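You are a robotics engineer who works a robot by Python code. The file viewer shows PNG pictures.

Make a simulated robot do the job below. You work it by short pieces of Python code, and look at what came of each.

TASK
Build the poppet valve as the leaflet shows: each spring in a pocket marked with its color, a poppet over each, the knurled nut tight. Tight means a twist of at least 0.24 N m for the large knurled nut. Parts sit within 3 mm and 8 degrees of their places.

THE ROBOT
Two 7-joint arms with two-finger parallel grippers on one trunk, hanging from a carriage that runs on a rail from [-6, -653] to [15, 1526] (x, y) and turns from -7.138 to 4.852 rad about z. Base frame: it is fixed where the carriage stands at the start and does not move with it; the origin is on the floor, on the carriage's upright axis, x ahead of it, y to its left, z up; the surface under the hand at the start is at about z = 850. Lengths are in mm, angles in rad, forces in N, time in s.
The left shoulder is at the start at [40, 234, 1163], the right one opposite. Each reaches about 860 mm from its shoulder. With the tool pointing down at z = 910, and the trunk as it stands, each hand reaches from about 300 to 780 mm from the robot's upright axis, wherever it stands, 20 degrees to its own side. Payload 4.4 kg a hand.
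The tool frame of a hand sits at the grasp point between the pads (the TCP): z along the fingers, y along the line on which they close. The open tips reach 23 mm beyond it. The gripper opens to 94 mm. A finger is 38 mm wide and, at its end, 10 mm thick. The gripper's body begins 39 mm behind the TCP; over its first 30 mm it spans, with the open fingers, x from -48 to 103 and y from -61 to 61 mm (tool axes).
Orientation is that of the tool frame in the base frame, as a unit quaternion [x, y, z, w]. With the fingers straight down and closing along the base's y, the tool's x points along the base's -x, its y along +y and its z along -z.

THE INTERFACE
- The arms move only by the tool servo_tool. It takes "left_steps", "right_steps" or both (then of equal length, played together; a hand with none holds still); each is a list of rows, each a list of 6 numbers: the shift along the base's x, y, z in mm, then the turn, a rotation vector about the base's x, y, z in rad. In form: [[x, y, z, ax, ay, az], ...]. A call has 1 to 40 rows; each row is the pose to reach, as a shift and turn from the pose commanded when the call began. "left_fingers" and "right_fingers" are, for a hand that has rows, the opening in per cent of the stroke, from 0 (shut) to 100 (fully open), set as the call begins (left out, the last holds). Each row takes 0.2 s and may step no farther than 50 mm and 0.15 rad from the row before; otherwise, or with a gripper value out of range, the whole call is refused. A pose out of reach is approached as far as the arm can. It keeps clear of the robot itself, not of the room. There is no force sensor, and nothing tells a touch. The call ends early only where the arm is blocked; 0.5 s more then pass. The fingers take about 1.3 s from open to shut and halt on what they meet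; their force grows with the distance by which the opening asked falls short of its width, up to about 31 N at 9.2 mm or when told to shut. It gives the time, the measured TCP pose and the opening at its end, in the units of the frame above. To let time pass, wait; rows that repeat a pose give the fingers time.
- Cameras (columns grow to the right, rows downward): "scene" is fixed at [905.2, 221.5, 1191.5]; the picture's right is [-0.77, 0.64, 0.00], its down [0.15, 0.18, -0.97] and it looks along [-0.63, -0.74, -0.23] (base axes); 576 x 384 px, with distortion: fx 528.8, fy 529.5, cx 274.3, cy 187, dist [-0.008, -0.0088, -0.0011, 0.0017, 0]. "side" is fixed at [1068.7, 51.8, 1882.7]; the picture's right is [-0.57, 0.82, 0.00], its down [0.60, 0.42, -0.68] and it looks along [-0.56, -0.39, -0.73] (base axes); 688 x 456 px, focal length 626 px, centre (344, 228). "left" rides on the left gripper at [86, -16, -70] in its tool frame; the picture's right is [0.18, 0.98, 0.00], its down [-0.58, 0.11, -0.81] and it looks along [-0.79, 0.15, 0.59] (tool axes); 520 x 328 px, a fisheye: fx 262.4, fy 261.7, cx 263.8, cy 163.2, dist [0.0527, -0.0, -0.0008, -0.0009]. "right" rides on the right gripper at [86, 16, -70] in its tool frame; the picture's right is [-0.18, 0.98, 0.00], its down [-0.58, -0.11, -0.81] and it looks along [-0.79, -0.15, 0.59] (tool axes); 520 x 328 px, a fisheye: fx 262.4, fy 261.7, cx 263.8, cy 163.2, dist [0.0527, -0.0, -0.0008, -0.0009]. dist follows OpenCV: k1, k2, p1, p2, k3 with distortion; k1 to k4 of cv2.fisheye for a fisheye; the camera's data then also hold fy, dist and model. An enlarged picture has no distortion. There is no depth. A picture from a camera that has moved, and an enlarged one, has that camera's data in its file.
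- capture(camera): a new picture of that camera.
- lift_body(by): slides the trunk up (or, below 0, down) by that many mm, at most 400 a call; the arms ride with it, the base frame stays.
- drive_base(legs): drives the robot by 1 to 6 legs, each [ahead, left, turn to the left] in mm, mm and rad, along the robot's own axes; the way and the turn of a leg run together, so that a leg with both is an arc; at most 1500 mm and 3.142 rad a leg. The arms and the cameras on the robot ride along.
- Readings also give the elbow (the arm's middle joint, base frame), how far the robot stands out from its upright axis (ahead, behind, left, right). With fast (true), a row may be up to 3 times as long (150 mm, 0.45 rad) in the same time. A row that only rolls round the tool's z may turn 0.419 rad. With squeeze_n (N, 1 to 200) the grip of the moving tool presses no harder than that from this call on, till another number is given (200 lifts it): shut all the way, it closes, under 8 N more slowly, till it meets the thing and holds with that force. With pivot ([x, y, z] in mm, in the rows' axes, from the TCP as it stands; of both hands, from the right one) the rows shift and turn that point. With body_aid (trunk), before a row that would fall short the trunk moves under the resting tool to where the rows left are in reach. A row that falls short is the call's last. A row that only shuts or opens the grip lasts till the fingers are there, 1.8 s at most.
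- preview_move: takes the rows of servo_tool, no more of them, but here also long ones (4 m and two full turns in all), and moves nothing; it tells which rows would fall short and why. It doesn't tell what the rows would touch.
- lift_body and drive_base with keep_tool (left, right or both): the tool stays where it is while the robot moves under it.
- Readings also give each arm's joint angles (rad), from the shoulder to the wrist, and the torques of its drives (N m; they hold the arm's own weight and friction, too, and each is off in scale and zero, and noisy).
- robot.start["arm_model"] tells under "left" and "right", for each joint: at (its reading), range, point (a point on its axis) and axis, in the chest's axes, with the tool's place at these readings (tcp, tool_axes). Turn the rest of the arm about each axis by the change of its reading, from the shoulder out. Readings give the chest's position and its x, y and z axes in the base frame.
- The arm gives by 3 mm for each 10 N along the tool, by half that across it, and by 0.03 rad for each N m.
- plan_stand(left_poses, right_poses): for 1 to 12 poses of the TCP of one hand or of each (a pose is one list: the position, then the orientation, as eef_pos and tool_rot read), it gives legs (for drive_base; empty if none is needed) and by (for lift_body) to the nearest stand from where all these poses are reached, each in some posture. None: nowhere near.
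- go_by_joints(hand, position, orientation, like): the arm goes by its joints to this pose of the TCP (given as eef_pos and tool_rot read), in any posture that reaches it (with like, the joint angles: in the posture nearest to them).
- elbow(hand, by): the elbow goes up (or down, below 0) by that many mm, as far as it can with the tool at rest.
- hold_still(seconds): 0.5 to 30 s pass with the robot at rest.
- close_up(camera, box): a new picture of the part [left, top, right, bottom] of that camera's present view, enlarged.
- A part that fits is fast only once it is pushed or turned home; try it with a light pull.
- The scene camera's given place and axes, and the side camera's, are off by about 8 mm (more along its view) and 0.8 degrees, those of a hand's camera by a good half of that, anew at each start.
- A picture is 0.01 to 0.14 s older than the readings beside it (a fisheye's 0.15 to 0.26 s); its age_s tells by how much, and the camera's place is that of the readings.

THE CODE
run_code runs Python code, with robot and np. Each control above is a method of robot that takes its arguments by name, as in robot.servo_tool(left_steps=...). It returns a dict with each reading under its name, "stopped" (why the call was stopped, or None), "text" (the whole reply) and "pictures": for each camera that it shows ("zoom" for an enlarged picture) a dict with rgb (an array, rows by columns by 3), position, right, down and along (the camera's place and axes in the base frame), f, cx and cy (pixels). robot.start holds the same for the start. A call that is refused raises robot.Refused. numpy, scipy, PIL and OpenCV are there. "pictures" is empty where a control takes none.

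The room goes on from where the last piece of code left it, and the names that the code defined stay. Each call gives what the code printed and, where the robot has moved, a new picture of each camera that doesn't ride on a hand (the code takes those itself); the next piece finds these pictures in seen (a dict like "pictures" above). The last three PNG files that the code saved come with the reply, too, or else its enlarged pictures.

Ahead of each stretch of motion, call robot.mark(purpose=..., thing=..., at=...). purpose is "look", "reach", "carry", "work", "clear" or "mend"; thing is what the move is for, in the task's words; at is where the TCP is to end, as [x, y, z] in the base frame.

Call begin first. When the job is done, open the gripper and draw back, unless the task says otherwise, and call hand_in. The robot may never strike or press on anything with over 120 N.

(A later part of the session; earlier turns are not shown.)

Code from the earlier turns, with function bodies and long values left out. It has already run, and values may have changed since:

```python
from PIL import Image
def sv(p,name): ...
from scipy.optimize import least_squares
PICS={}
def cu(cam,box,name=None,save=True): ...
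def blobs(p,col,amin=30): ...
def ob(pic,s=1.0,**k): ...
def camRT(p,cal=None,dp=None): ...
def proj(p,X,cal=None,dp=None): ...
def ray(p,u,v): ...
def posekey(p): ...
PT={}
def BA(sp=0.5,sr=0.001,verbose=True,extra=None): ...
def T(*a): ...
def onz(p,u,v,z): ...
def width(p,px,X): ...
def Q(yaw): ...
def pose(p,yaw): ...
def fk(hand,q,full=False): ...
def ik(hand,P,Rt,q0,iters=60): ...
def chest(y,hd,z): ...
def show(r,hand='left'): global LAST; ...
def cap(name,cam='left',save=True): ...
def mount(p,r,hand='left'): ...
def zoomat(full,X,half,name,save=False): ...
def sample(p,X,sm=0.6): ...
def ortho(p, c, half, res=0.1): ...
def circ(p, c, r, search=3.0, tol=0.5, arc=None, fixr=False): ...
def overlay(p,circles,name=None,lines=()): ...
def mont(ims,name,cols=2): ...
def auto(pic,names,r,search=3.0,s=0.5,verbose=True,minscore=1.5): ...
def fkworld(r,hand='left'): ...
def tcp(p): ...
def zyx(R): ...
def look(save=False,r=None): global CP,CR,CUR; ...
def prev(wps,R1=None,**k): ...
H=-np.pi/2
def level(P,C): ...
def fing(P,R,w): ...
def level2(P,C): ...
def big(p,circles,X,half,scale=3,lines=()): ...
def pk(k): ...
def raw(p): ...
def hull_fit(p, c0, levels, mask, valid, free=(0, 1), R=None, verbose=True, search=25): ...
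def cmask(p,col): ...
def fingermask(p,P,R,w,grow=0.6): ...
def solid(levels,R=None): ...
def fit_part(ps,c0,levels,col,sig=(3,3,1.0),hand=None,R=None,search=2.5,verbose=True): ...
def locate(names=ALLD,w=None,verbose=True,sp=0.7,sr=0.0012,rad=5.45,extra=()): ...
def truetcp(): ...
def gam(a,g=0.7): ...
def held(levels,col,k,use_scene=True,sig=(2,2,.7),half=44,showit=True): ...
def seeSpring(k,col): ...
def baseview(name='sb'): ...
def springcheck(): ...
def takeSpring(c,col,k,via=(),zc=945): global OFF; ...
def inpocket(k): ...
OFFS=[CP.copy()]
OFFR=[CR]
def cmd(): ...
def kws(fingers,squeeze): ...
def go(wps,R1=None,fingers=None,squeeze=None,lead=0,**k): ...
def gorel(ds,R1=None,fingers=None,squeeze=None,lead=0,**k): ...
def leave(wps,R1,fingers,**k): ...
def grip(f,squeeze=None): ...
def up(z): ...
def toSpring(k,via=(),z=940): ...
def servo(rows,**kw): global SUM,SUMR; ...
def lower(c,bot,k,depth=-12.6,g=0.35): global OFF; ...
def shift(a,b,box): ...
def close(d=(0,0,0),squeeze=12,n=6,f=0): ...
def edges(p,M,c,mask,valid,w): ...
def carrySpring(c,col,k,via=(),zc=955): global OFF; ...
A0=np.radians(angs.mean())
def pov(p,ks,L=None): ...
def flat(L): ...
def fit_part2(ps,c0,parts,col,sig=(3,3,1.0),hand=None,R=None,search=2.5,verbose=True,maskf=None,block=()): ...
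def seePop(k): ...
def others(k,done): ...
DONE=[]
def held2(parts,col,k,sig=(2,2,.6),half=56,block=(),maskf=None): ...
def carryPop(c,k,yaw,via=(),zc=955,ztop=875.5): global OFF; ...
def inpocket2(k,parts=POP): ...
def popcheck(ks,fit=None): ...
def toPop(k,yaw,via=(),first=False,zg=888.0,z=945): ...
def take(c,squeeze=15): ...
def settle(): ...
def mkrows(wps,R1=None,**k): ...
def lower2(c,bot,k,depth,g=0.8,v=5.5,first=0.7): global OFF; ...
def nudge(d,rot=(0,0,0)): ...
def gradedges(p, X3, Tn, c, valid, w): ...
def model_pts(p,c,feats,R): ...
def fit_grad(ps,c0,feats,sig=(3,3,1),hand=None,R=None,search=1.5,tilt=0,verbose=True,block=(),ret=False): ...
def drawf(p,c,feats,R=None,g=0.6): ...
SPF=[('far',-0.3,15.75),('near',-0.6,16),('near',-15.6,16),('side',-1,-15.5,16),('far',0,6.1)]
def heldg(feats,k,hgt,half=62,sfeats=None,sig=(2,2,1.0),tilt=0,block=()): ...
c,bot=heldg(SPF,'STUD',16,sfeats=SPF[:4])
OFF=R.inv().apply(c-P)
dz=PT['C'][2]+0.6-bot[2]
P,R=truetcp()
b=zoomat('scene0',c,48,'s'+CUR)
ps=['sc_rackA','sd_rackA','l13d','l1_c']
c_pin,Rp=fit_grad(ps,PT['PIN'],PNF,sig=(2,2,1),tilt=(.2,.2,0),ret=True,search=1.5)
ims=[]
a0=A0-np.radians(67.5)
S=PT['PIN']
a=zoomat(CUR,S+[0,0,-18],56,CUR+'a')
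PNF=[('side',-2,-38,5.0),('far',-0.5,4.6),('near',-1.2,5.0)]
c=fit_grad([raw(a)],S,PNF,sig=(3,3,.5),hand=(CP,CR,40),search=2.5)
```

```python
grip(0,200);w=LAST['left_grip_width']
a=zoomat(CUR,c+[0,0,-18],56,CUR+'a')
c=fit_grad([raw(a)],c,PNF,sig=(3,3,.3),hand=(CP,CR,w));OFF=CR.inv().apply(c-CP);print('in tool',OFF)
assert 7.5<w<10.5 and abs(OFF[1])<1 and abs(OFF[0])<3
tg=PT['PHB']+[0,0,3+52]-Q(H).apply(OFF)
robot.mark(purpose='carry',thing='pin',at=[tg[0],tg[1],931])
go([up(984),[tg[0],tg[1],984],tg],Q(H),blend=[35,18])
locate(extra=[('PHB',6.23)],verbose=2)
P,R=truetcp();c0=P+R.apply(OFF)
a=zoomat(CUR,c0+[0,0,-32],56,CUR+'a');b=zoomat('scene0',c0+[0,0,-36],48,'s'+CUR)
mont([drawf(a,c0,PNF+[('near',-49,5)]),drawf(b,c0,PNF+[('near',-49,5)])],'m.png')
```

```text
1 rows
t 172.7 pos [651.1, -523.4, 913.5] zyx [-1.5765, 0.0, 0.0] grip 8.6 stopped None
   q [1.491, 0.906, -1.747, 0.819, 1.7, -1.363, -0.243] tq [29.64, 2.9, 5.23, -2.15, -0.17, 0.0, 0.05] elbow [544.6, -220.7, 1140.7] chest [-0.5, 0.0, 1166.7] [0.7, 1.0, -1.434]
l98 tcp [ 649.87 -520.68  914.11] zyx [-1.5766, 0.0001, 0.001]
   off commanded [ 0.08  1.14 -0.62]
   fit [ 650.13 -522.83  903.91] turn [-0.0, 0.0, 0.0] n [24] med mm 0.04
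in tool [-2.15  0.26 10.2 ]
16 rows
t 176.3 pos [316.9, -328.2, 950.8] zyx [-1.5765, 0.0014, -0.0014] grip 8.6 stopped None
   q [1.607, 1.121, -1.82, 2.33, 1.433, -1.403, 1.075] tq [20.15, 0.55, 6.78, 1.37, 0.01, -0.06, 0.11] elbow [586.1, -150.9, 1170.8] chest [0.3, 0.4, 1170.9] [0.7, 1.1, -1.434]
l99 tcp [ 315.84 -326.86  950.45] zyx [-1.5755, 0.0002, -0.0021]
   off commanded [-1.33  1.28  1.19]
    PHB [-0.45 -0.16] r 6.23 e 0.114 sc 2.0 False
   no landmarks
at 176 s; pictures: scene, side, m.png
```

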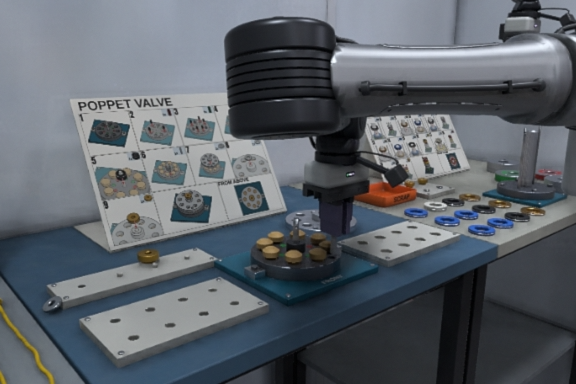

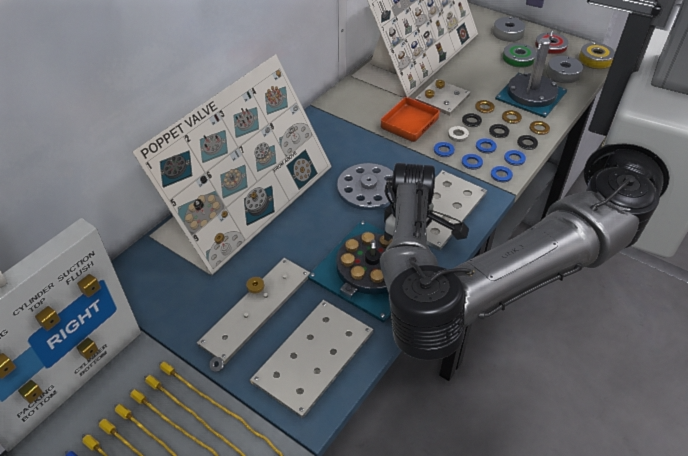

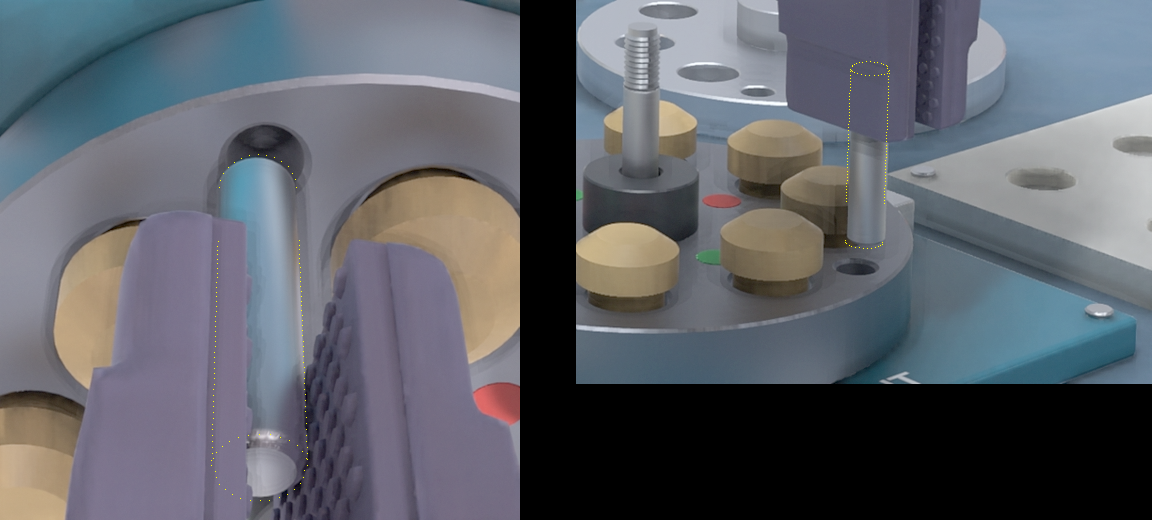

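```python
def locate_by(X,feats,half=44,sig=(1.5,1.5,.4),block=()):
    p=PICS[CUR];p.pop('dp',None);z=zoomat(CUR,X,half,CUR+'h')
    c=fit_grad([z],X,feats,sig,hand=(CP,CR,LAST['left_grip_width']),search=1.0,block=block)
    p['dp']=np.r_[X-c,0,0,0];z['dp']=p['dp'];print('   dp',p['dp'][:3]);return drawf(z,X,feats)
HF=[('near',0,6.23)]
im=locate_by(PT['PHB'],HF)
P,R=truetcp();c0=P+R.apply(OFF);w=LAST['left_grip_width']
a=zoomat(CUR,c0+[0,0,-30],56,CUR+'a');b=zoomat('scene0',c0+[0,0,-36],48,'s'+CUR)
for L in [47,48,49,50]:
    FA=[('side',-2,-L+2,5.0),('near',-L+1.2,5.0),('top',0,3.8)];FB=[('side',-16,-L+2,5.0),('near',-L,3.9)]
    c,Rm=fit_grad([a,b],c0,[FA,FB],(2,2,1.5),None,None,search=0.8,tilt=(.05,.05,0),ret=True,block=[np.array([P+R.apply([x,-y,z]) for x in(-19,19) for y in (w/2,15) for z in(-20,23)])])
    print(L,'in tool',R.inv().apply(c-P),'foot - hole',c+Rm@[0,0,-L]-PT['PHB'],'axis',np.round(Rm[:,2],4).tolist())
    if L==48: ims=[drawf(a,c,FA,Rm),big(b,[(c+Rm@[0,0,-L+1.2],5),(c+Rm@[0,0,-L],3.8),(PT['PHB'],6.23)],c+[0,0,-42],65,4)]
mont([im]+ims,'m.png',3)
```

```text
fit [ 317.35 -330.32  884.32] turn [0.0, 0.0, 0.0] n [15] med mm 0.08
   dp [ 0.25  0.12 -0.01]
   fit [ 316.21 -328.16  939.21] turn [-0.002, 0.0026, -0.0] n [81, 78] med mm 0.04
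47 in tool [-1.42  0.15 11.23] foot - hole [-1.51  1.95  7.9 ] axis [0.0026, 0.002, 1.0]
   fit [ 316.25 -328.35  940.25] turn [0.0038, 0.0038, 0.0] n [83, 80] med mm 0.03
48 in tool [-1.62  0.18 10.18] foot - hole [-1.53  2.03  7.95] axis [0.0038, -0.0038, 1.0]
   fit [ 316.2  -327.97  940.77] turn [-0.0085, 0.0035, -0.0] n [82, 81] med mm 0.03
49 in tool [-1.23  0.14  9.66] foot - hole [-1.57  1.82  7.46] axis [0.0035, 0.0085, 1.0]
   fit [ 316.16 -327.7   941.1 ] turn [-0.0177, 0.0024, -0.0] n [86, 81] med mm 0.03
50 in tool [-0.96  0.09  9.34] foot - hole [-1.56  1.62  6.8 ] axis [0.0024, 0.0177, 0.9998]
at 176 s; pictures: m.png
```

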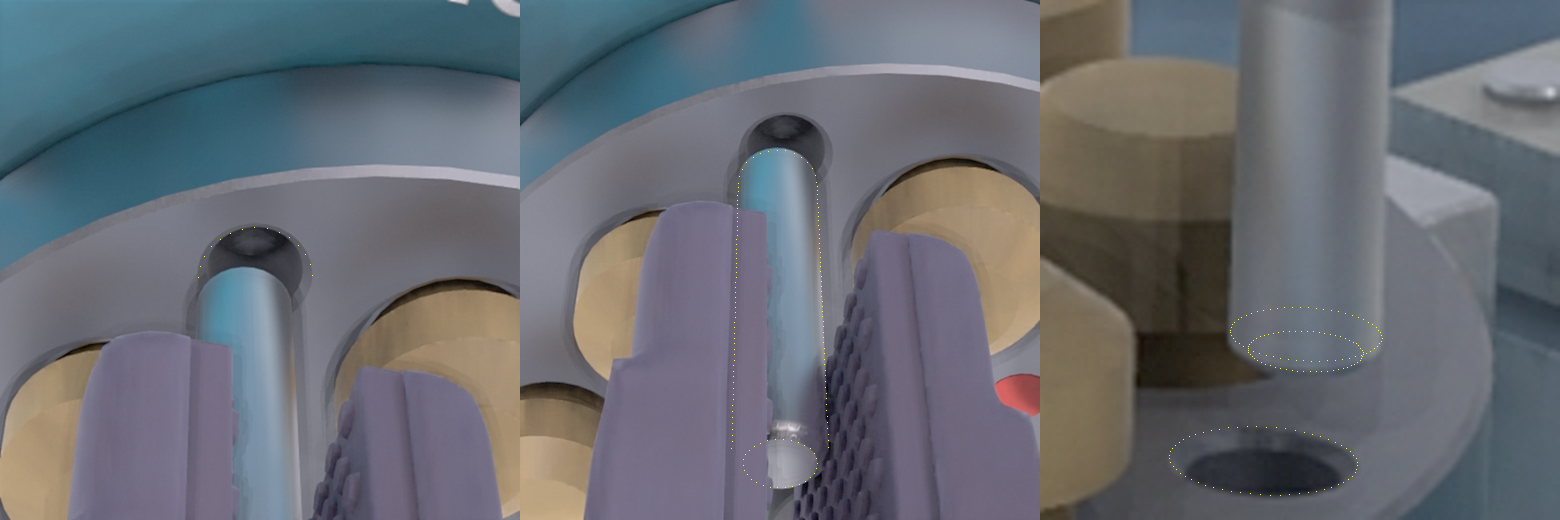

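```python
L=48;FA=[('side',-2,-L+2,5.0),('near',-L+1.2,5.0),('top',0,3.8)];FB=[('side',-16,-L+2,5.0),('near',-L,3.9)]
def pinfit(loc=True,fa=FA,fb=FB):
    im=locate_by(PT['PHB'],HF) if loc else None
    P,R=truetcp();c0=P+R.apply(OFF);w=LAST['left_grip_width']
    a=zoomat(CUR,c0+[0,0,-30],56,CUR+'a');b=zoomat('scene0',c0+[0,0,-30],48,'s'+CUR)
    c,Rm=fit_grad([a,b],c0,[fa,fb],(1,1,.7),None,None,search=0.8,tilt=(.03,.03,0),ret=True,block=[np.array([P+R.apply([x,-y,z]) for x in(-19,19) for y in (w/2,15) for z in(-20,23)])])
    bot=c+Rm@[0,0,-L];print('in tool',R.inv().apply(c-P),'foot - hole',bot-PT['PHB'],'axis',np.round(Rm[:,2],4).tolist())
    mont([drawf(a,c,fa+HF[:0],Rm),big(b,[(c+Rm@[0,0,-L+1.2],5),(c,5),(PT['PHB'],6.23)],PT['PHB']+[0,0,18],130,2)],'m.png');return c,bot
OFF=np.array([-1.6,0.18,10.2]);P,R=truetcp();c=P+R.apply(OFF);bot=PT['PHB']+[-1.53,2.0,7.9]
lower2(c,bot,'PHB',2.0,g=0.8,v=4,first=2)
c,bot=pinfit()
```

```text
seen [ 1.53 -2.   -5.9 ] by command [ 0.29 -0.68 -5.09]
3 rows
t 177.2 pos [319.6, -330.4, 944.0] zyx [-1.5765, 0.0, 0.0] grip 8.6 stopped None
   q [1.595, 1.121, -1.826, 2.318, 1.421, -1.395, 1.066] tq [19.06, 0.63, 6.82, 1.2, -0.16, 0.01, 0.2] elbow [586.1, -150.1, 1169.8] chest [0.3, 0.4, 1170.9] [0.7, 1.1, -1.434]
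l100 tcp [ 318.45 -329.4   944.24] zyx [-1.576, -0.0017, -0.0001]
   off commanded [0.04 0.64 0.3 ]
   fit [ 317.   -330.89  884.34] turn [0.0, -0.0, -0.0] n [14] med mm 0.08
   dp [ 0.6   0.69 -0.04]
   fit [ 319.07 -329.84  934.34] turn [0.0054, 0.0041, -0.0] n [87, 81] med mm 0.05
in tool [-1.12  0.03  9.87] foot - hole [1.27 0.62 2.03] axis [0.0041, -0.0054, 1.0]
at 177 s; pictures: scene, side, m.png
```

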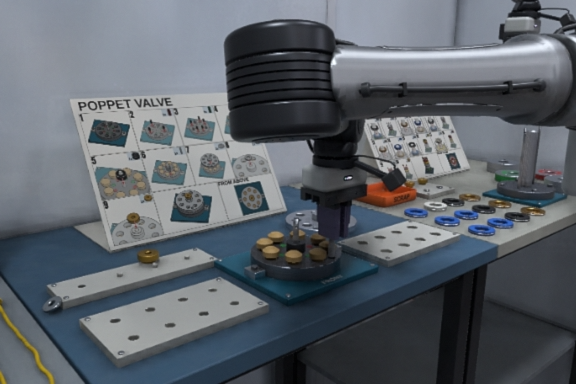

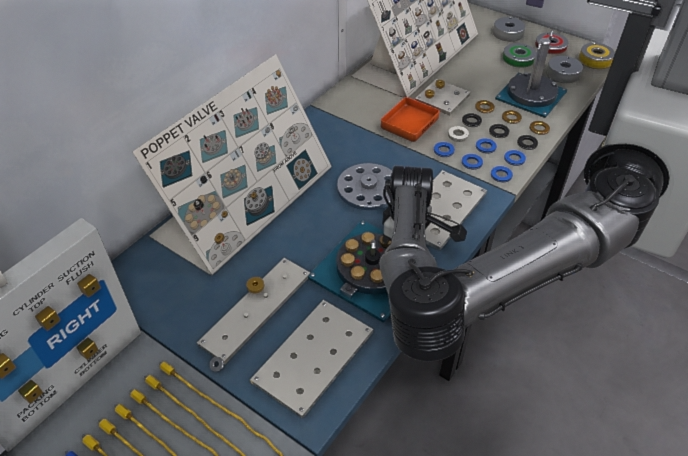

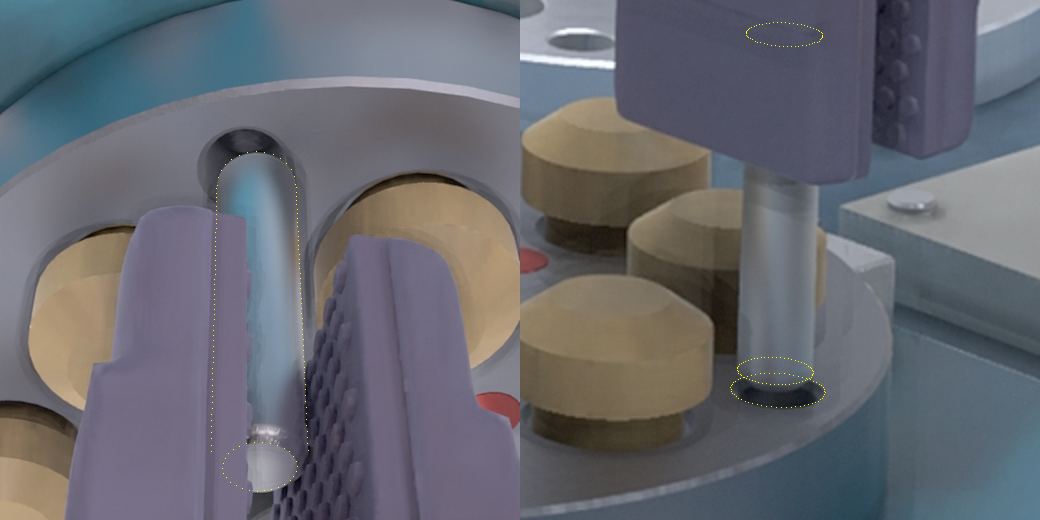

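```python
lower2(c,bot,'PHB',-5.5,g=0.7,v=2.5,first=0.8)
P,R=truetcp();print(P+R.apply(OFF+[0,0,48])-PT['PHB'])
c,bot=pinfit(fa=[('side',-2,-38,5.0),('top',0,3.8)],fb=[('side',-16,-40,5.0)])
```

```text
seen [-1.27 -0.62 -7.53] by command [-0.84  0.46 -7.52]
5 rows
t 178.2 pos [318.3, -331.5, 937.4] zyx [-1.5765, 0.0014, 0.0014] grip 8.6 stopped None
   q [1.58, 1.114, -1.831, 2.318, 1.4, -1.386, 1.075] tq [19.23, 0.87, 6.67, 2.06, 0.02, 0.36, 0.12] elbow [582.5, -151.2, 1164.4] chest [0.6, 0.3, 1170.8] [0.7, 1.0, -1.434]
l101 tcp [ 316.28 -329.92  936.55] zyx [-1.5766, 0.001, 0.0025]
   off commanded [-0.56  0.12  0.38]
[-1.15 -0.78 -5.63]
   fit [ 316.42 -329.76  884.28] turn [0.0, -0.0, 0.0] n [13] med mm 0.05
   dp [ 1.18 -0.44  0.03]
   fit [ 317.48 -331.15  927.11] turn [0.0249, 0.0065, 0.0] n [58, 55] med mm 0.08
in tool [-0.8  -0.01  9.47] foot - hole [-0.43  0.25 -5.18] axis [0.0065, -0.0249, 0.9997]
at 178 s; pictures: scene, side, m.png
```

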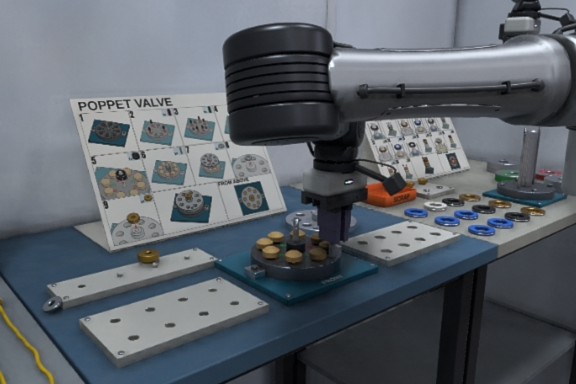

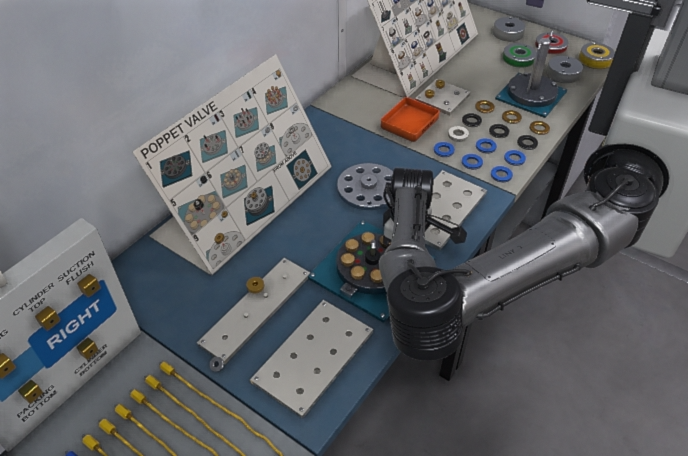

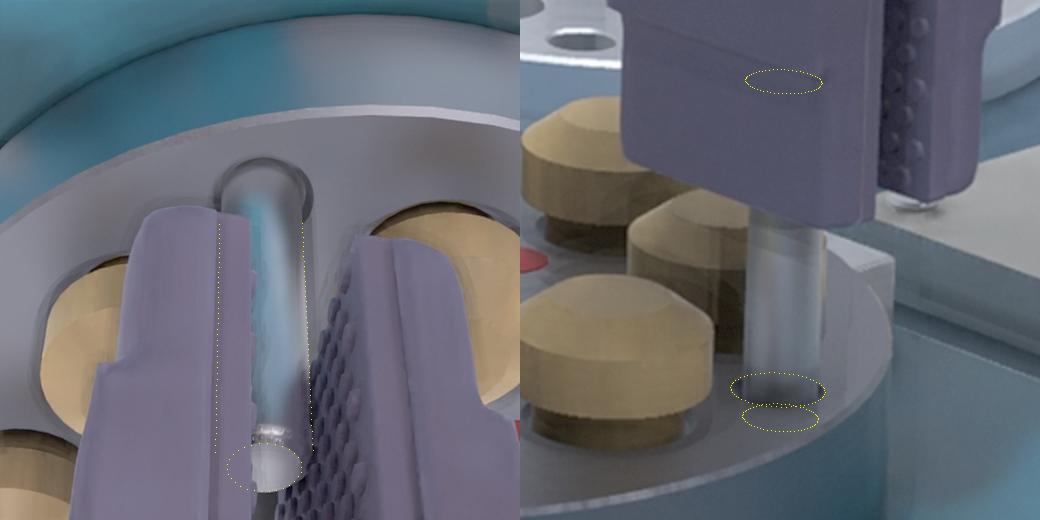

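```python
robot.mark(purpose='work',thing='pin',at=[318,-329,929])
gorel([[0.3,0.4,-2],[0.3,0.4,-10.5]],None,vmax=3,acc=3,blend=1)
OFFS.pop();OFFR.pop()
c,bot=pinfit(fa=[('side',-2,-32,5.0),('top',0,3.8)],fb=[('side',-16,-33,5.0)])
```

```text
6 rows
t 179.6 pos [319.9, -329.9, 931.0] zyx [-1.5765, 0.0, 0.0] grip 8.6 stopped None
   q [1.564, 1.112, -1.836, 2.313, 1.382, -1.374, 1.075] tq [16.36, 2.03, 4.82, 0.04, -0.36, 0.26, 0.07] elbow [583.1, -154.5, 1160.4] chest [0.8, 0.1, 1171.0] [0.7, 1.1, -1.434]
l102 tcp [ 317.33 -329.66  930.27] zyx [-1.5775, -0.0022, -0.0013]
   off commanded [0.6  0.58 4.51]
   fit [ 317.59 -331.3   884.36] turn [0.0, 0.0, -0.0] n [7] med mm 0.04
   dp [ 0.01  1.1  -0.05]
   fit [ 317.41 -329.95  920.25] turn [-0.0026, 0.0009, 0.0] n [50, 38] med mm 0.02
in tool [-1.37  0.09  9.97] foot - hole [ -0.23   0.13 -12.06] axis [0.0009, 0.0026, 1.0]
at 180 s; pictures: scene, side, m.png
```

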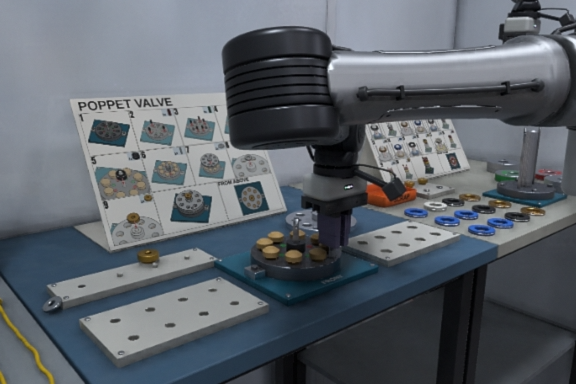

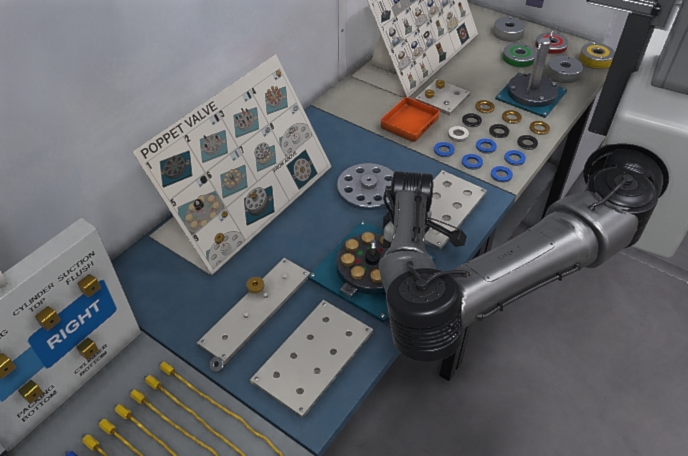

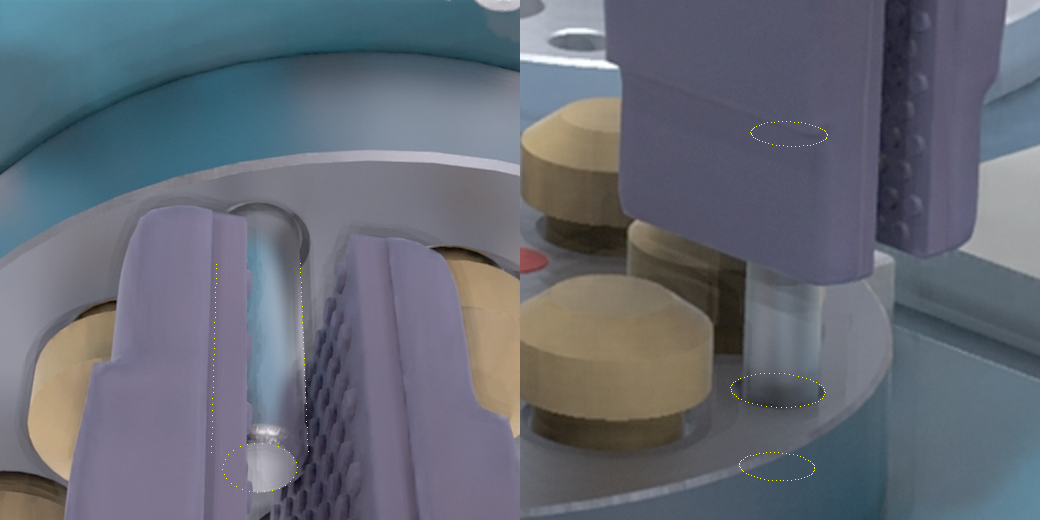

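```python
S=PT['HUB'];print(S,PT['PH'],np.degrees(np.arctan2(*(PT['PH']-S)[[1,0]])),np.degrees(np.arctan2(*(PT['PHB']-PT['C'])[[1,0]])))
robot.mark(purpose='reach',thing='plate',at=[S[0],S[1],889])
P0,R0=cmd();st=P0+[0,0,4]
rows=mkrows([[st[0],st[1],975],[S[0]+0.0,S[1],950],[S[0]-0.8,S[1],889.0]],Q(np.radians(-150)),start=st,R0=R0,blend=[20,35],rot_span=(.17,.85))
rows=[[0,0,4.,0,0,0]]*3+[[r[0],r[1],r[2]+4]+r[3:] for r in rows]
print(robot.preview_move(left_steps=rows)['text'])
servo(rows,left_fingers=56)
a=zoomat(CUR,S+[0,0,-6],70,CUR+'a');sv(PICS[CUR],'full.png')
HBF=[('far',-0.4,18.6),('near',-0.8,19),('near',-14,19),('side',-1,-13,19),('far',0,6.1)]
c=fit_grad([raw(a)],S,HBF,sig=(3,3,.7),hand=(CP,CR,52),search=2.5);print(CR.inv().apply(c-CP))
z=baseview()
mont([drawf(raw(a),c,HBF),gam(overlay(z,[(PT['PHB']+[0,0,36],5)]))],'m.png')
```

```text
[ 135.82 -535.34  877.38] [ 188.39 -498.14  863.86] 35.28953096185811 111.91045447071406
every row is in reach
19 rows
t 183.6 pos [135.3, -535.9, 888.8] zyx [-2.6177, 0.0053, 0.0035] grip 52.2 stopped None
   q [1.475, 0.36, -1.782, 1.515, 1.491, -1.328, -0.009] tq [32.9, 1.89, 7.81, -0.03, -0.25, -0.05, 0.22] elbow [390.5, -352.7, 1132.4] chest [0.2, -0.6, 1172.7] [0.7, 1.0, -1.434]
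l103 tcp [ 134.04 -533.59  887.21] zyx [-2.6153, 0.0038, 0.0025]
   off commanded [ 0.11  1.3  -0.92]
   fit [ 136.02 -533.95  877.57] turn [-0.0, 0.0, 0.0] n [170] med mm 0.04
[1.5  1.29 9.65]
at 184 s; pictures: scene, side, full.png, m.png
```

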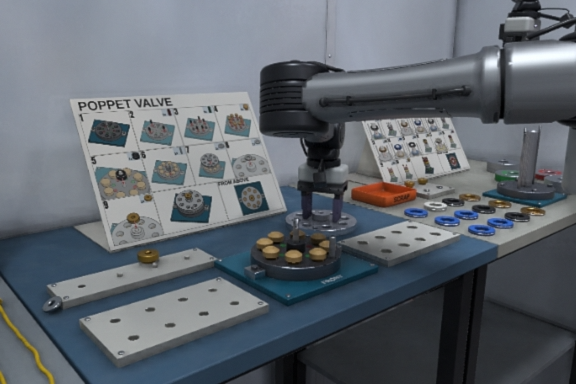

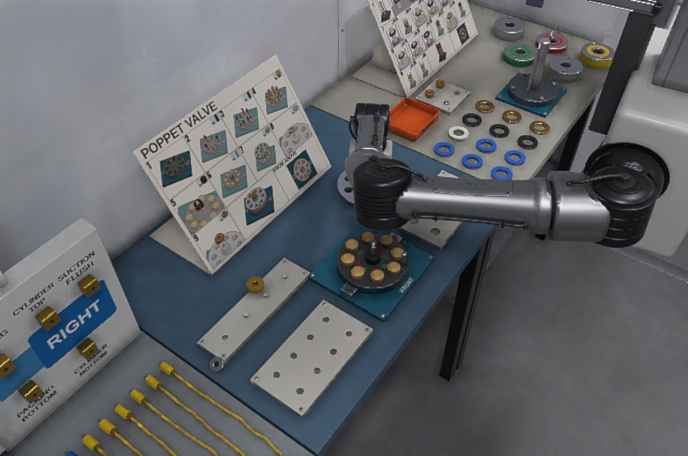

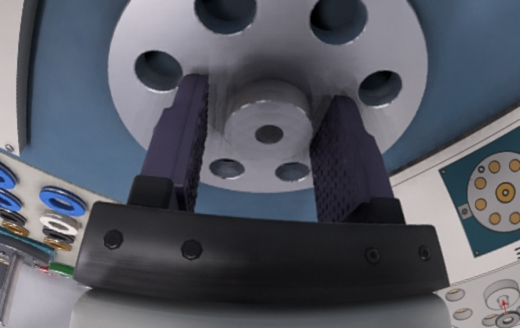

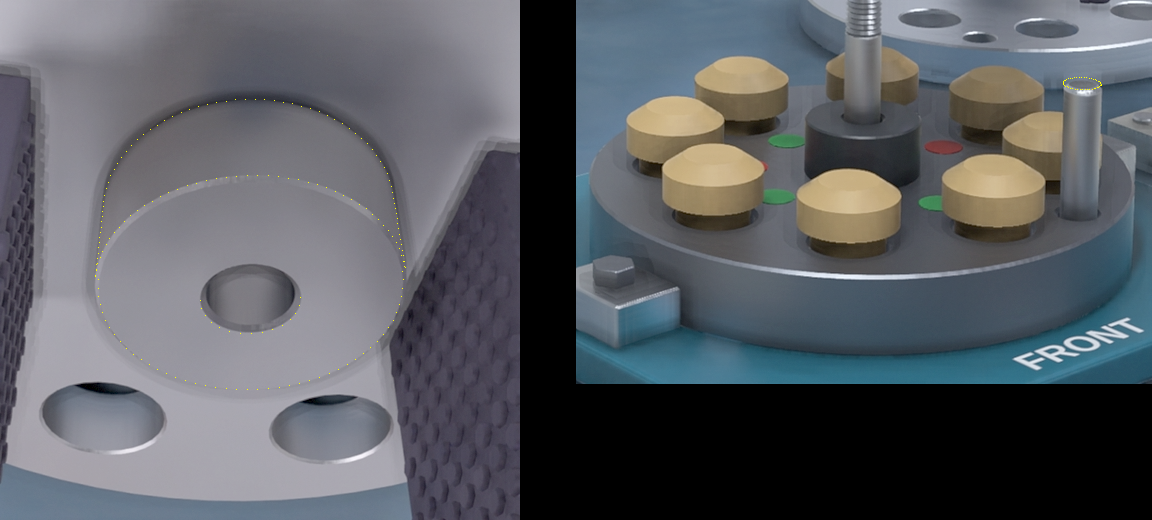

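```python
close(CR.apply([1.1,1.0,-0.7]),200,n=5);w=LAST['left_grip_width']
a=zoomat(CUR,c+[0,0,-6],70,CUR+'a')
c=fit_grad([raw(a)],c,HBF,sig=(3,3,.5),hand=(CP,CR,w));OFF=CR.inv().apply(c-CP);print('in tool',OFF)
def plateholes(c,ang,Rm=np.eye(3),verbose=True):
    P,R=truetcp();fm=fingermask(PICS[CUR],P,R,LAST['left_grip_width'],0);out=[]
    for i in range(8):
        t=ang+np.radians(22.5+45*i);X=c+Rm@[52.1*np.cos(t),52.1*np.sin(t),-14]
        u,v=proj(PICS[CUR],X)
        if not(8<u<512 and 12<v<200) or fm[int(v),int(u)]: continue
        z=zoomat(CUR,X,50,CUR+'p%d'%i);h=fit_grad([z],X,[('top',0,10.4)],(2,2,.02),(P,R,LAST['left_grip_width']),Rm,verbose=False)
        d=Rm.T@(h-c);out.append((i,d));
        if verbose: print(i,'r %.2f'%np.hypot(*d[:2]),'ang %.2f'%((np.degrees(np.arctan2(d[1],d[0]))-22.5-45*i+180)%360-180))
    A=np.array([d[:2] for i,d in out]);I=np.array([i for i,d in out])
    f=least_squares(lambda x:(A-x[:2]-x[3]*np.c_[np.cos(x[2]+np.radians(22.5+45*I)),np.sin(x[2]+np.radians(22.5+45*I))]).ravel(),[0,0,ang,52.1],loss='soft_l1',f_scale=.1)
    print('   ring centre',f.x[:2],'angle %.2f'%np.degrees(f.x[2]),'r %.2f'%f.x[3],'res',np.abs(f.fun).max().round(2));return f.x[2]
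ang=plateholes(c,np.radians(35.3));ANGT=ang-zyx(CR)[0];print(np.degrees(ANGT))
mont([drawf(raw(a),c,HBF)]+[gam(PICS[n]['rgb']) for n in PICS if n.startswith(CUR+'p')][:2],'m.png',3)
```

```text
5 rows
t 184.7 pos [136.3, -536.5, 889.6] zyx [-2.6177, 0.0053, 0.0035] grip 37.6 stopped None
   q [1.478, 0.361, -1.78, 1.513, 1.492, -1.33, -0.012] tq [32.09, 0.99, 7.95, -0.1, -0.08, -0.02, 0.24] elbow [388.1, -347.3, 1134.9] chest [0.3, -0.4, 1172.7] [0.7, 1.0, -1.434]
l104 tcp [ 135.1  -534.51  888.9 ] zyx [-2.6174, 0.0039, 0.002]
   off commanded [-0.31  0.8  -0.38]
   fit [ 135.5  -534.41  877.81] turn [-0.0, 0.0, -0.0] n [121] med mm 0.05
in tool [ 0.35  0.09 11.09]
1 r 52.21 ang 34.34
3 r 51.21 ang 34.63
4 r 51.14 ang 35.32
6 r 52.03 ang 35.89
7 r 52.49 ang 35.48
   ring centre [0.55 0.51] angle 35.07 r 51.84 res 0.03
185.03832558758342
at 185 s; pictures: scene, side, m.png
```

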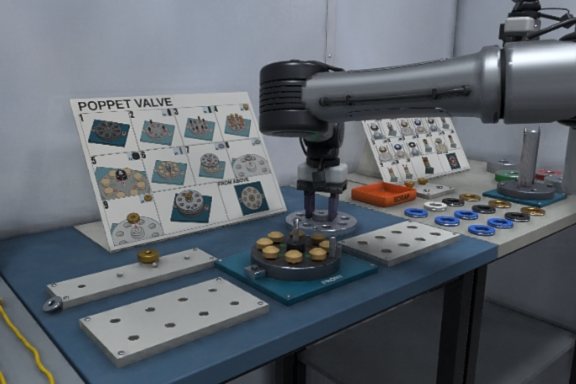

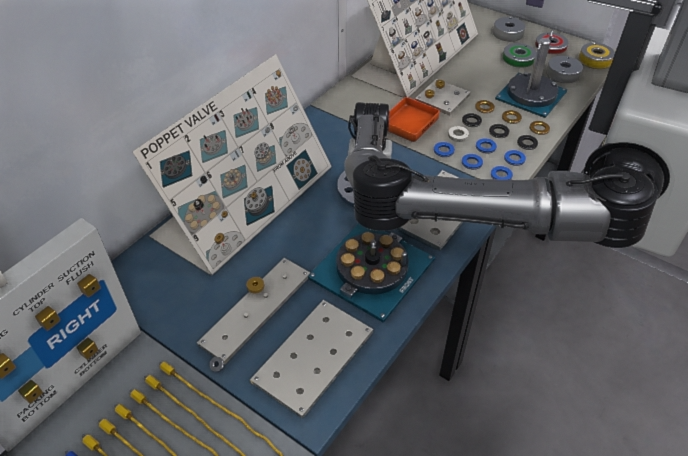

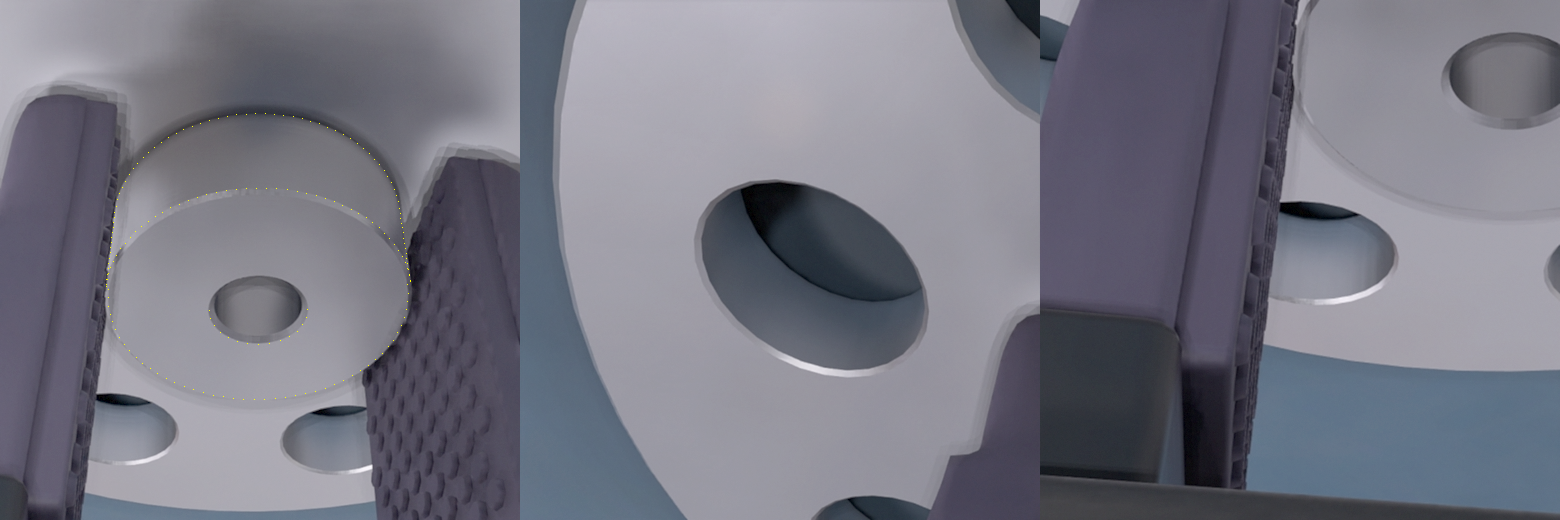

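```python
APIN=np.arctan2(*(PT['PHB']-PT['C'])[[1,0]]);yawp=APIN-ANGT;R1=Q(yawp);print(np.degrees(yawp))
tg=PT['STUD']+[0,0,9+28]-R1.apply(OFF)
robot.mark(purpose='carry',thing='plate',at=[tg[0],tg[1],939])
go([up(tg[2]+14),[tg[0],tg[1],tg[2]+14],tg],R1,blend=[55,13],vmax=32,acc=10,rot_span=(.15,.9))
OFFS.pop()
sv(PICS[CUR],'full.png');z=cu('scene',[235,185,365,272],'sc_h')
```

```text
-73.12787111686936
19 rows
t 188.7 pos [342.7, -392.2, 989.4] zyx [-1.2814, -0.0016, 0.0012] grip 37.6 stopped None
   q [1.682, 1.072, -1.768, 2.119, 1.564, -1.459, 1.194] tq [24.72, 0.0, 9.82, -0.34, -0.21, 0.0, 0.06] elbow [576.0, -168.1, 1184.9] chest [-0.6, -0.1, 1171.1] [0.7, 1.0, -1.434]
l105 tcp [ 341.59 -389.97  989.42] zyx [-1.2808, -0.0013, 0.0004]
   off commanded [ 0.04 -0.63  0.32]
at 189 s; pictures: scene, side, full.png, sc_h.png
```

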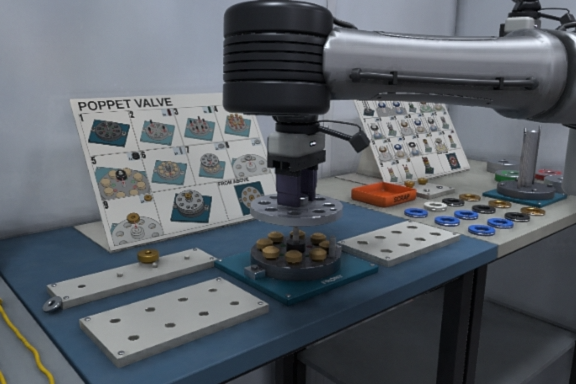

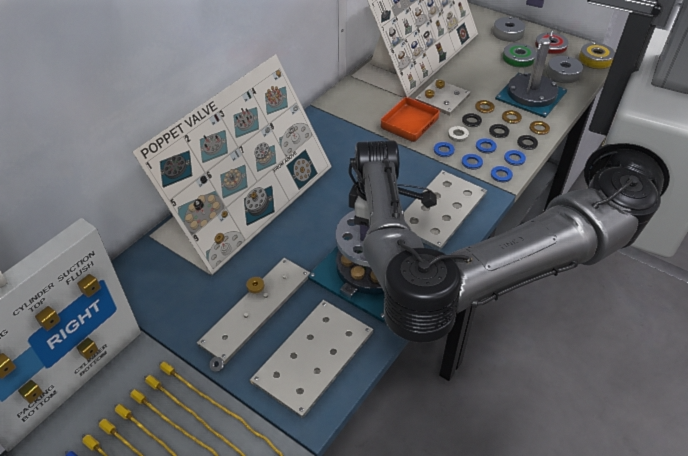

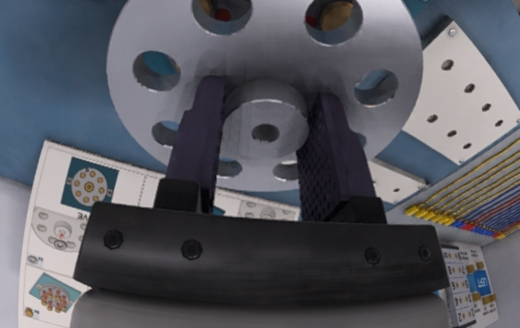

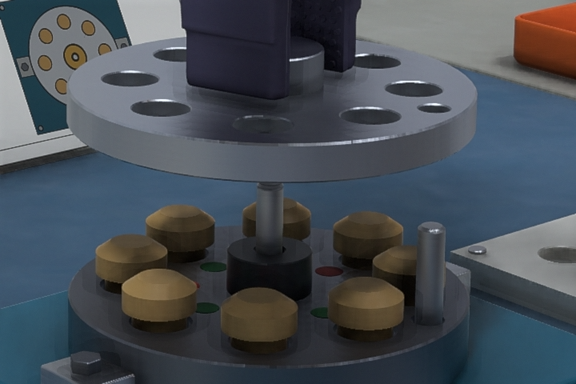

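```python
def platefeats(ang,holes=range(8),RP=74.0,rim=True,pinhole=True):
    F=[('top',-14,10.4,(52.1*np.cos(ang+np.radians(22.5+45*i)),52.1*np.sin(ang+np.radians(22.5+45*i)))) for i in holes]
    if pinhole: F.append(('top',-14,5.9,(64*np.cos(ang),64*np.sin(ang))))
    if rim: F+=[('far',-14.3,RP-.4),('near',-27.4,RP),('side',-15,-27,RP)]
    return F
# size of the plate from where it lay
c00=np.array([135.8,-535.3,877.6])
for RP in [73.5,74,74.5,75]:
    print(RP,end='');fit_grad(['sd_plate','sc_plate'],c00,platefeats(np.radians(35.1),RP=RP),(2,2,1),tilt=(0,0,.02),search=1.0)
P,R=truetcp();c0=P+R.apply(OFF);ang0=zyx(R)[0]+ANGT;Rm=R.as_matrix()@Q(zyx(R)[0]).inv().as_matrix()
print(c0,np.degrees(ang0))
s1=zoomat('scene0',c0+[0,0,-22],52,'s'+CUR);s2=zoomat('side0',c0+[0,0,-22],58,'d'+CUR)
mont([drawf(s1,c0,platefeats(ang0),Rm),drawf(s2,c0,platefeats(ang0),Rm)],'m.png')
```

```text
73.5   fit [ 136.43 -534.74  877.75] turn [0.0, -0.0, 0.0016] n [555, 534] med mm 0.18
74   fit [ 136.48 -534.68  877.87] turn [0.0, -0.0, 0.0019] n [591, 582] med mm 0.2
74.5   fit [ 136.54 -534.7   877.97] turn [0.0, -0.0, 0.0022] n [632, 604] med mm 0.2
75   fit [ 136.5  -534.77  877.96] turn [0.0, -0.0, 0.0022] n [634, 602] med mm 0.2
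[ 341.58 -389.62  978.33] 111.65645718597415
at 189 s; pictures: m.png
```

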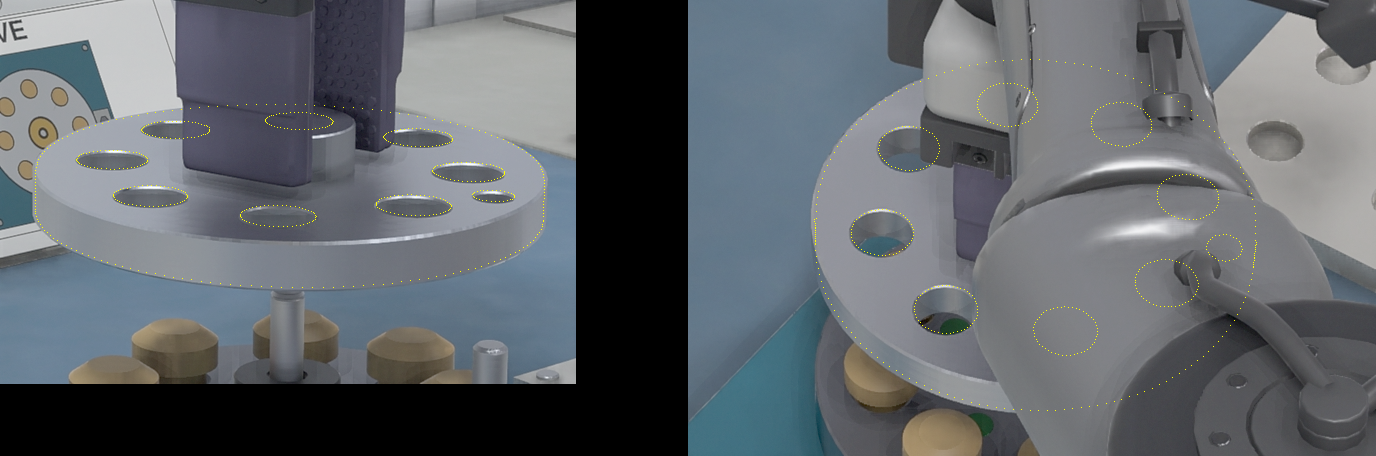

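```python
def platefit(side=True,pin=True):
    P,R=truetcp();c0=P+R.apply(OFF);ang0=zyx(R)[0]+ANGT;Rm=R.as_matrix()@Q(zyx(R)[0]).inv().as_matrix()
    s1=zoomat('scene0',c0+[0,0,-22],52,'s'+CUR);s2=zoomat('side0',c0+[0,0,-22],58,'d'+CUR)
    F1=platefeats(ang0,[0,1,4,5,6,7],75,pinhole=pin);F2=platefeats(ang0,[4,5],75,rim=False,pinhole=False)
    ps,F=([s1,s2],[F1,F2]) if side else ([s1],[F1])
    c,R2=fit_grad(ps,c0,F,(1.5,1.5,1.5),(P,R,38),Rm,search=1.0,tilt=(.01,.01,.02),ret=True)
    bot=c+R2@[0,0,-28];ph=c+R2@[64*np.cos(ang0),64*np.sin(ang0),-28]
    print('   hub top',c,'vs hand',c-c0,' underside centre - stud top',bot-PT['STUD'],' small hole - pin top',ph-PT['PHB']-[0,0,36],'axis',np.round(R2[:,2],4).tolist())
    mont([drawf(s1,c,F1,R2),drawf(s2,c,F2,R2)],'m.png');return c,bot,ph
c,bot,ph=platefit(False);c,bot,ph=platefit()
```

```text
fit [ 341.13 -390.17  977.71] turn [-0.0031, -0.0016, 0.0017] n [477] med mm 0.15
   hub top [ 341.13 -390.17  977.71] vs hand [-0.45 -0.54 -0.61]  underside centre - stud top [-0.32 -0.8   8.65]  small hole - pin top [-0.13 -0.65 29.1 ] axis [-0.0023, 0.0042, 1.0]
   fit [ 342.08 -389.34  978.01] turn [-0.001, -0.0019, 0.0] n [479, 104] med mm 0.15
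   hub top [ 342.08 -389.34  978.01] vs hand [ 0.5   0.28 -0.31]  underside centre - stud top [0.64 0.08 8.95]  small hole - pin top [ 0.93  0.28 29.51] axis [-0.0026, 0.0022, 1.0]
at 189 s; pictures: m.png
```

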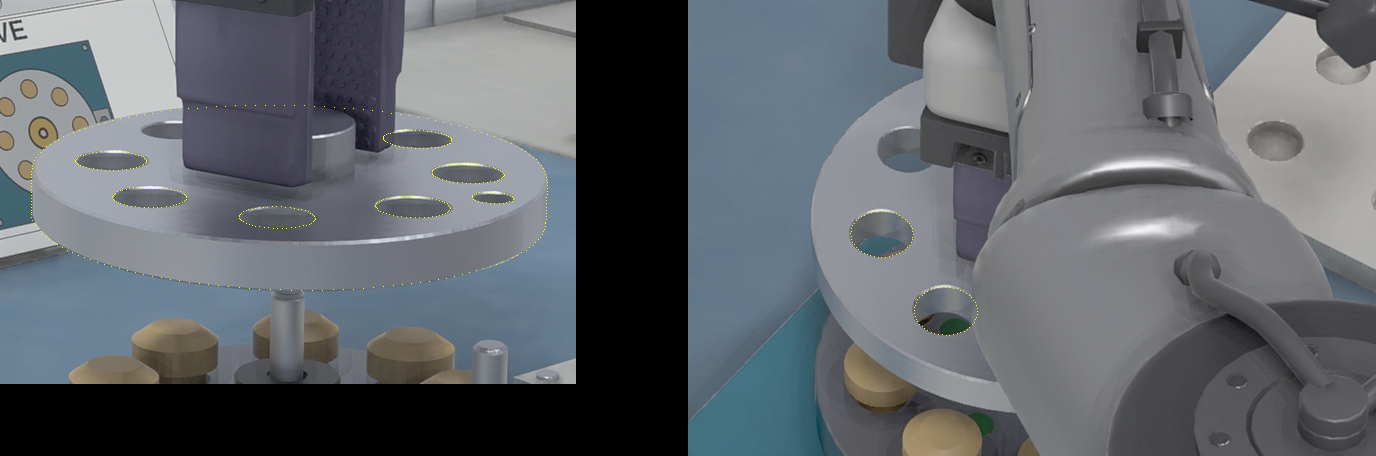

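```python
gorel([[-0.4,0,-4],[-0.4,0,-18]],np.array([0,0,0.003]),vmax=5,acc=5,blend=2)
c,bot,ph=platefit()
```

```text
6 rows
t 190.1 pos [342.7, -390.6, 970.8] zyx [-1.2726, -0.0028, -0.0004] grip 37.6 stopped None
   q [1.646, 1.07, -1.782, 2.119, 1.525, -1.428, 1.21] tq [23.47, 1.15, 8.89, 0.46, 0.13, -0.36, 0.19] elbow [577.4, -170.1, 1180.4] chest [-0.6, -0.3, 1171.1] [0.7, 1.0, -1.434]
l106 tcp [ 341.04 -390.41  970.67] zyx [-1.2721, -0.0042, 0.0007]
   off commanded [ 0.16 -0.05 -0.35]
   fit [ 341.37 -388.56  959.4 ] turn [-0.0008, 0.0006, 0.0006] n [485, 96] med mm 0.15
   hub top [ 341.37 -388.56  959.4 ] vs hand [ 0.33  1.54 -0.18]  underside centre - stud top [-0.11  0.8  -9.67]  small hole - pin top [-0.36  0.78 10.78] axis [-0.0013, 0.0046, 1.0]
at 190 s; pictures: scene, side, m.png
```

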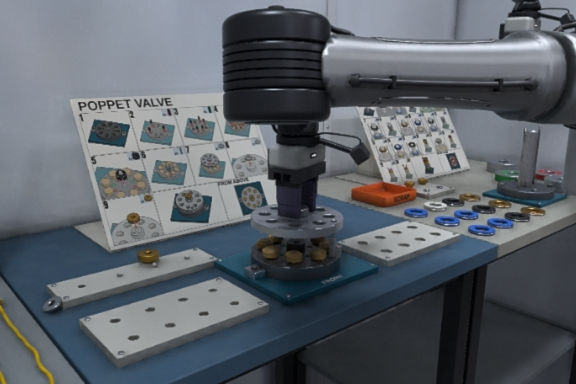

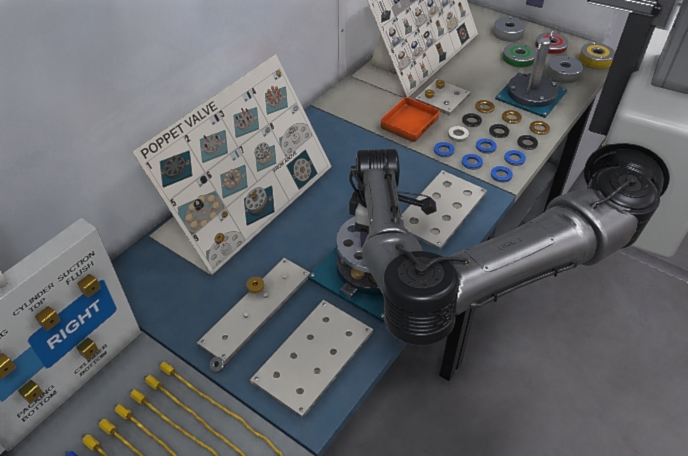

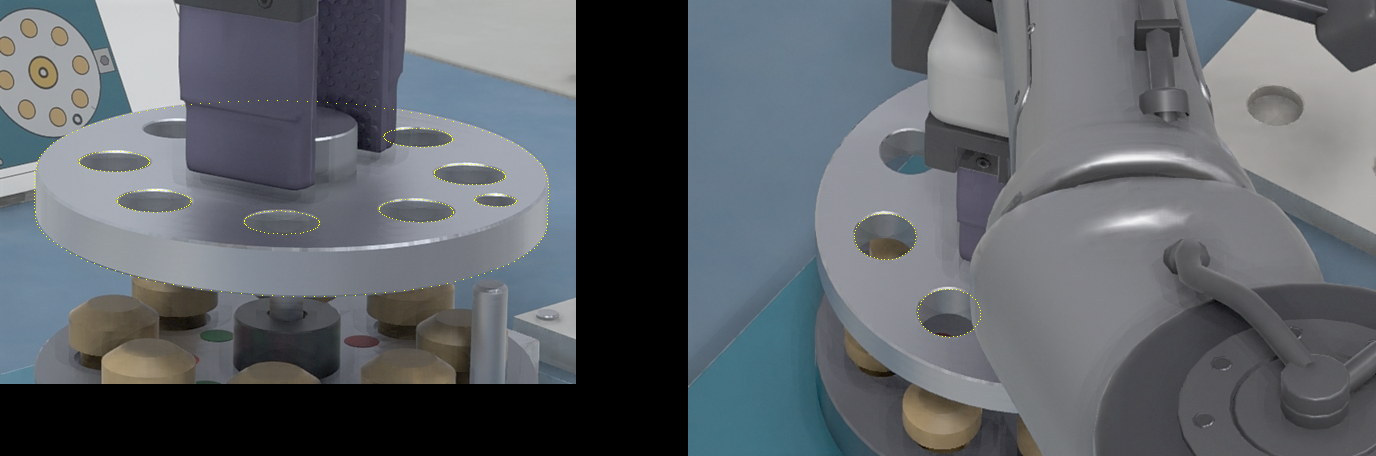

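```python
gorel([[0.1,-0.9,-4],[0.1,-0.9,-17]],np.array([0,0,-0.003]),vmax=4.5,acc=5,blend=2,rot_span=(0,.4))
c,bot,ph=platefit()
```

```text
6 rows
t 191.5 pos [340.6, -392.2, 952.6] zyx [-1.2714, 0.0012, 0.0016] grip 37.6 stopped None
   q [1.611, 1.061, -1.792, 2.108, 1.491, -1.401, 1.211] tq [24.92, -0.25, 9.22, 1.17, 0.05, 0.17, 0.11] elbow [576.5, -172.7, 1171.2] chest [-0.3, -0.0, 1171.1] [0.7, 1.0, -1.434]
l107 tcp [ 340.85 -390.83  951.66] zyx [-1.2718, -0.0004, 0.0016]
   off commanded [-1.09 -0.16 -1.65]
   fit [ 341.11 -389.39  941.69] turn [-0.0056, 0.0007, 0.0006] n [486, 95] med mm 0.15
   hub top [ 341.11 -389.39  941.69] vs hand [0.27 1.08 1.12]  underside centre - stud top [ -0.37  -0.06 -27.38]  small hole - pin top [-0.64 -0.09 -6.97] axis [-0.001, 0.0055, 1.0]
at 192 s; pictures: scene, side, m.png
```

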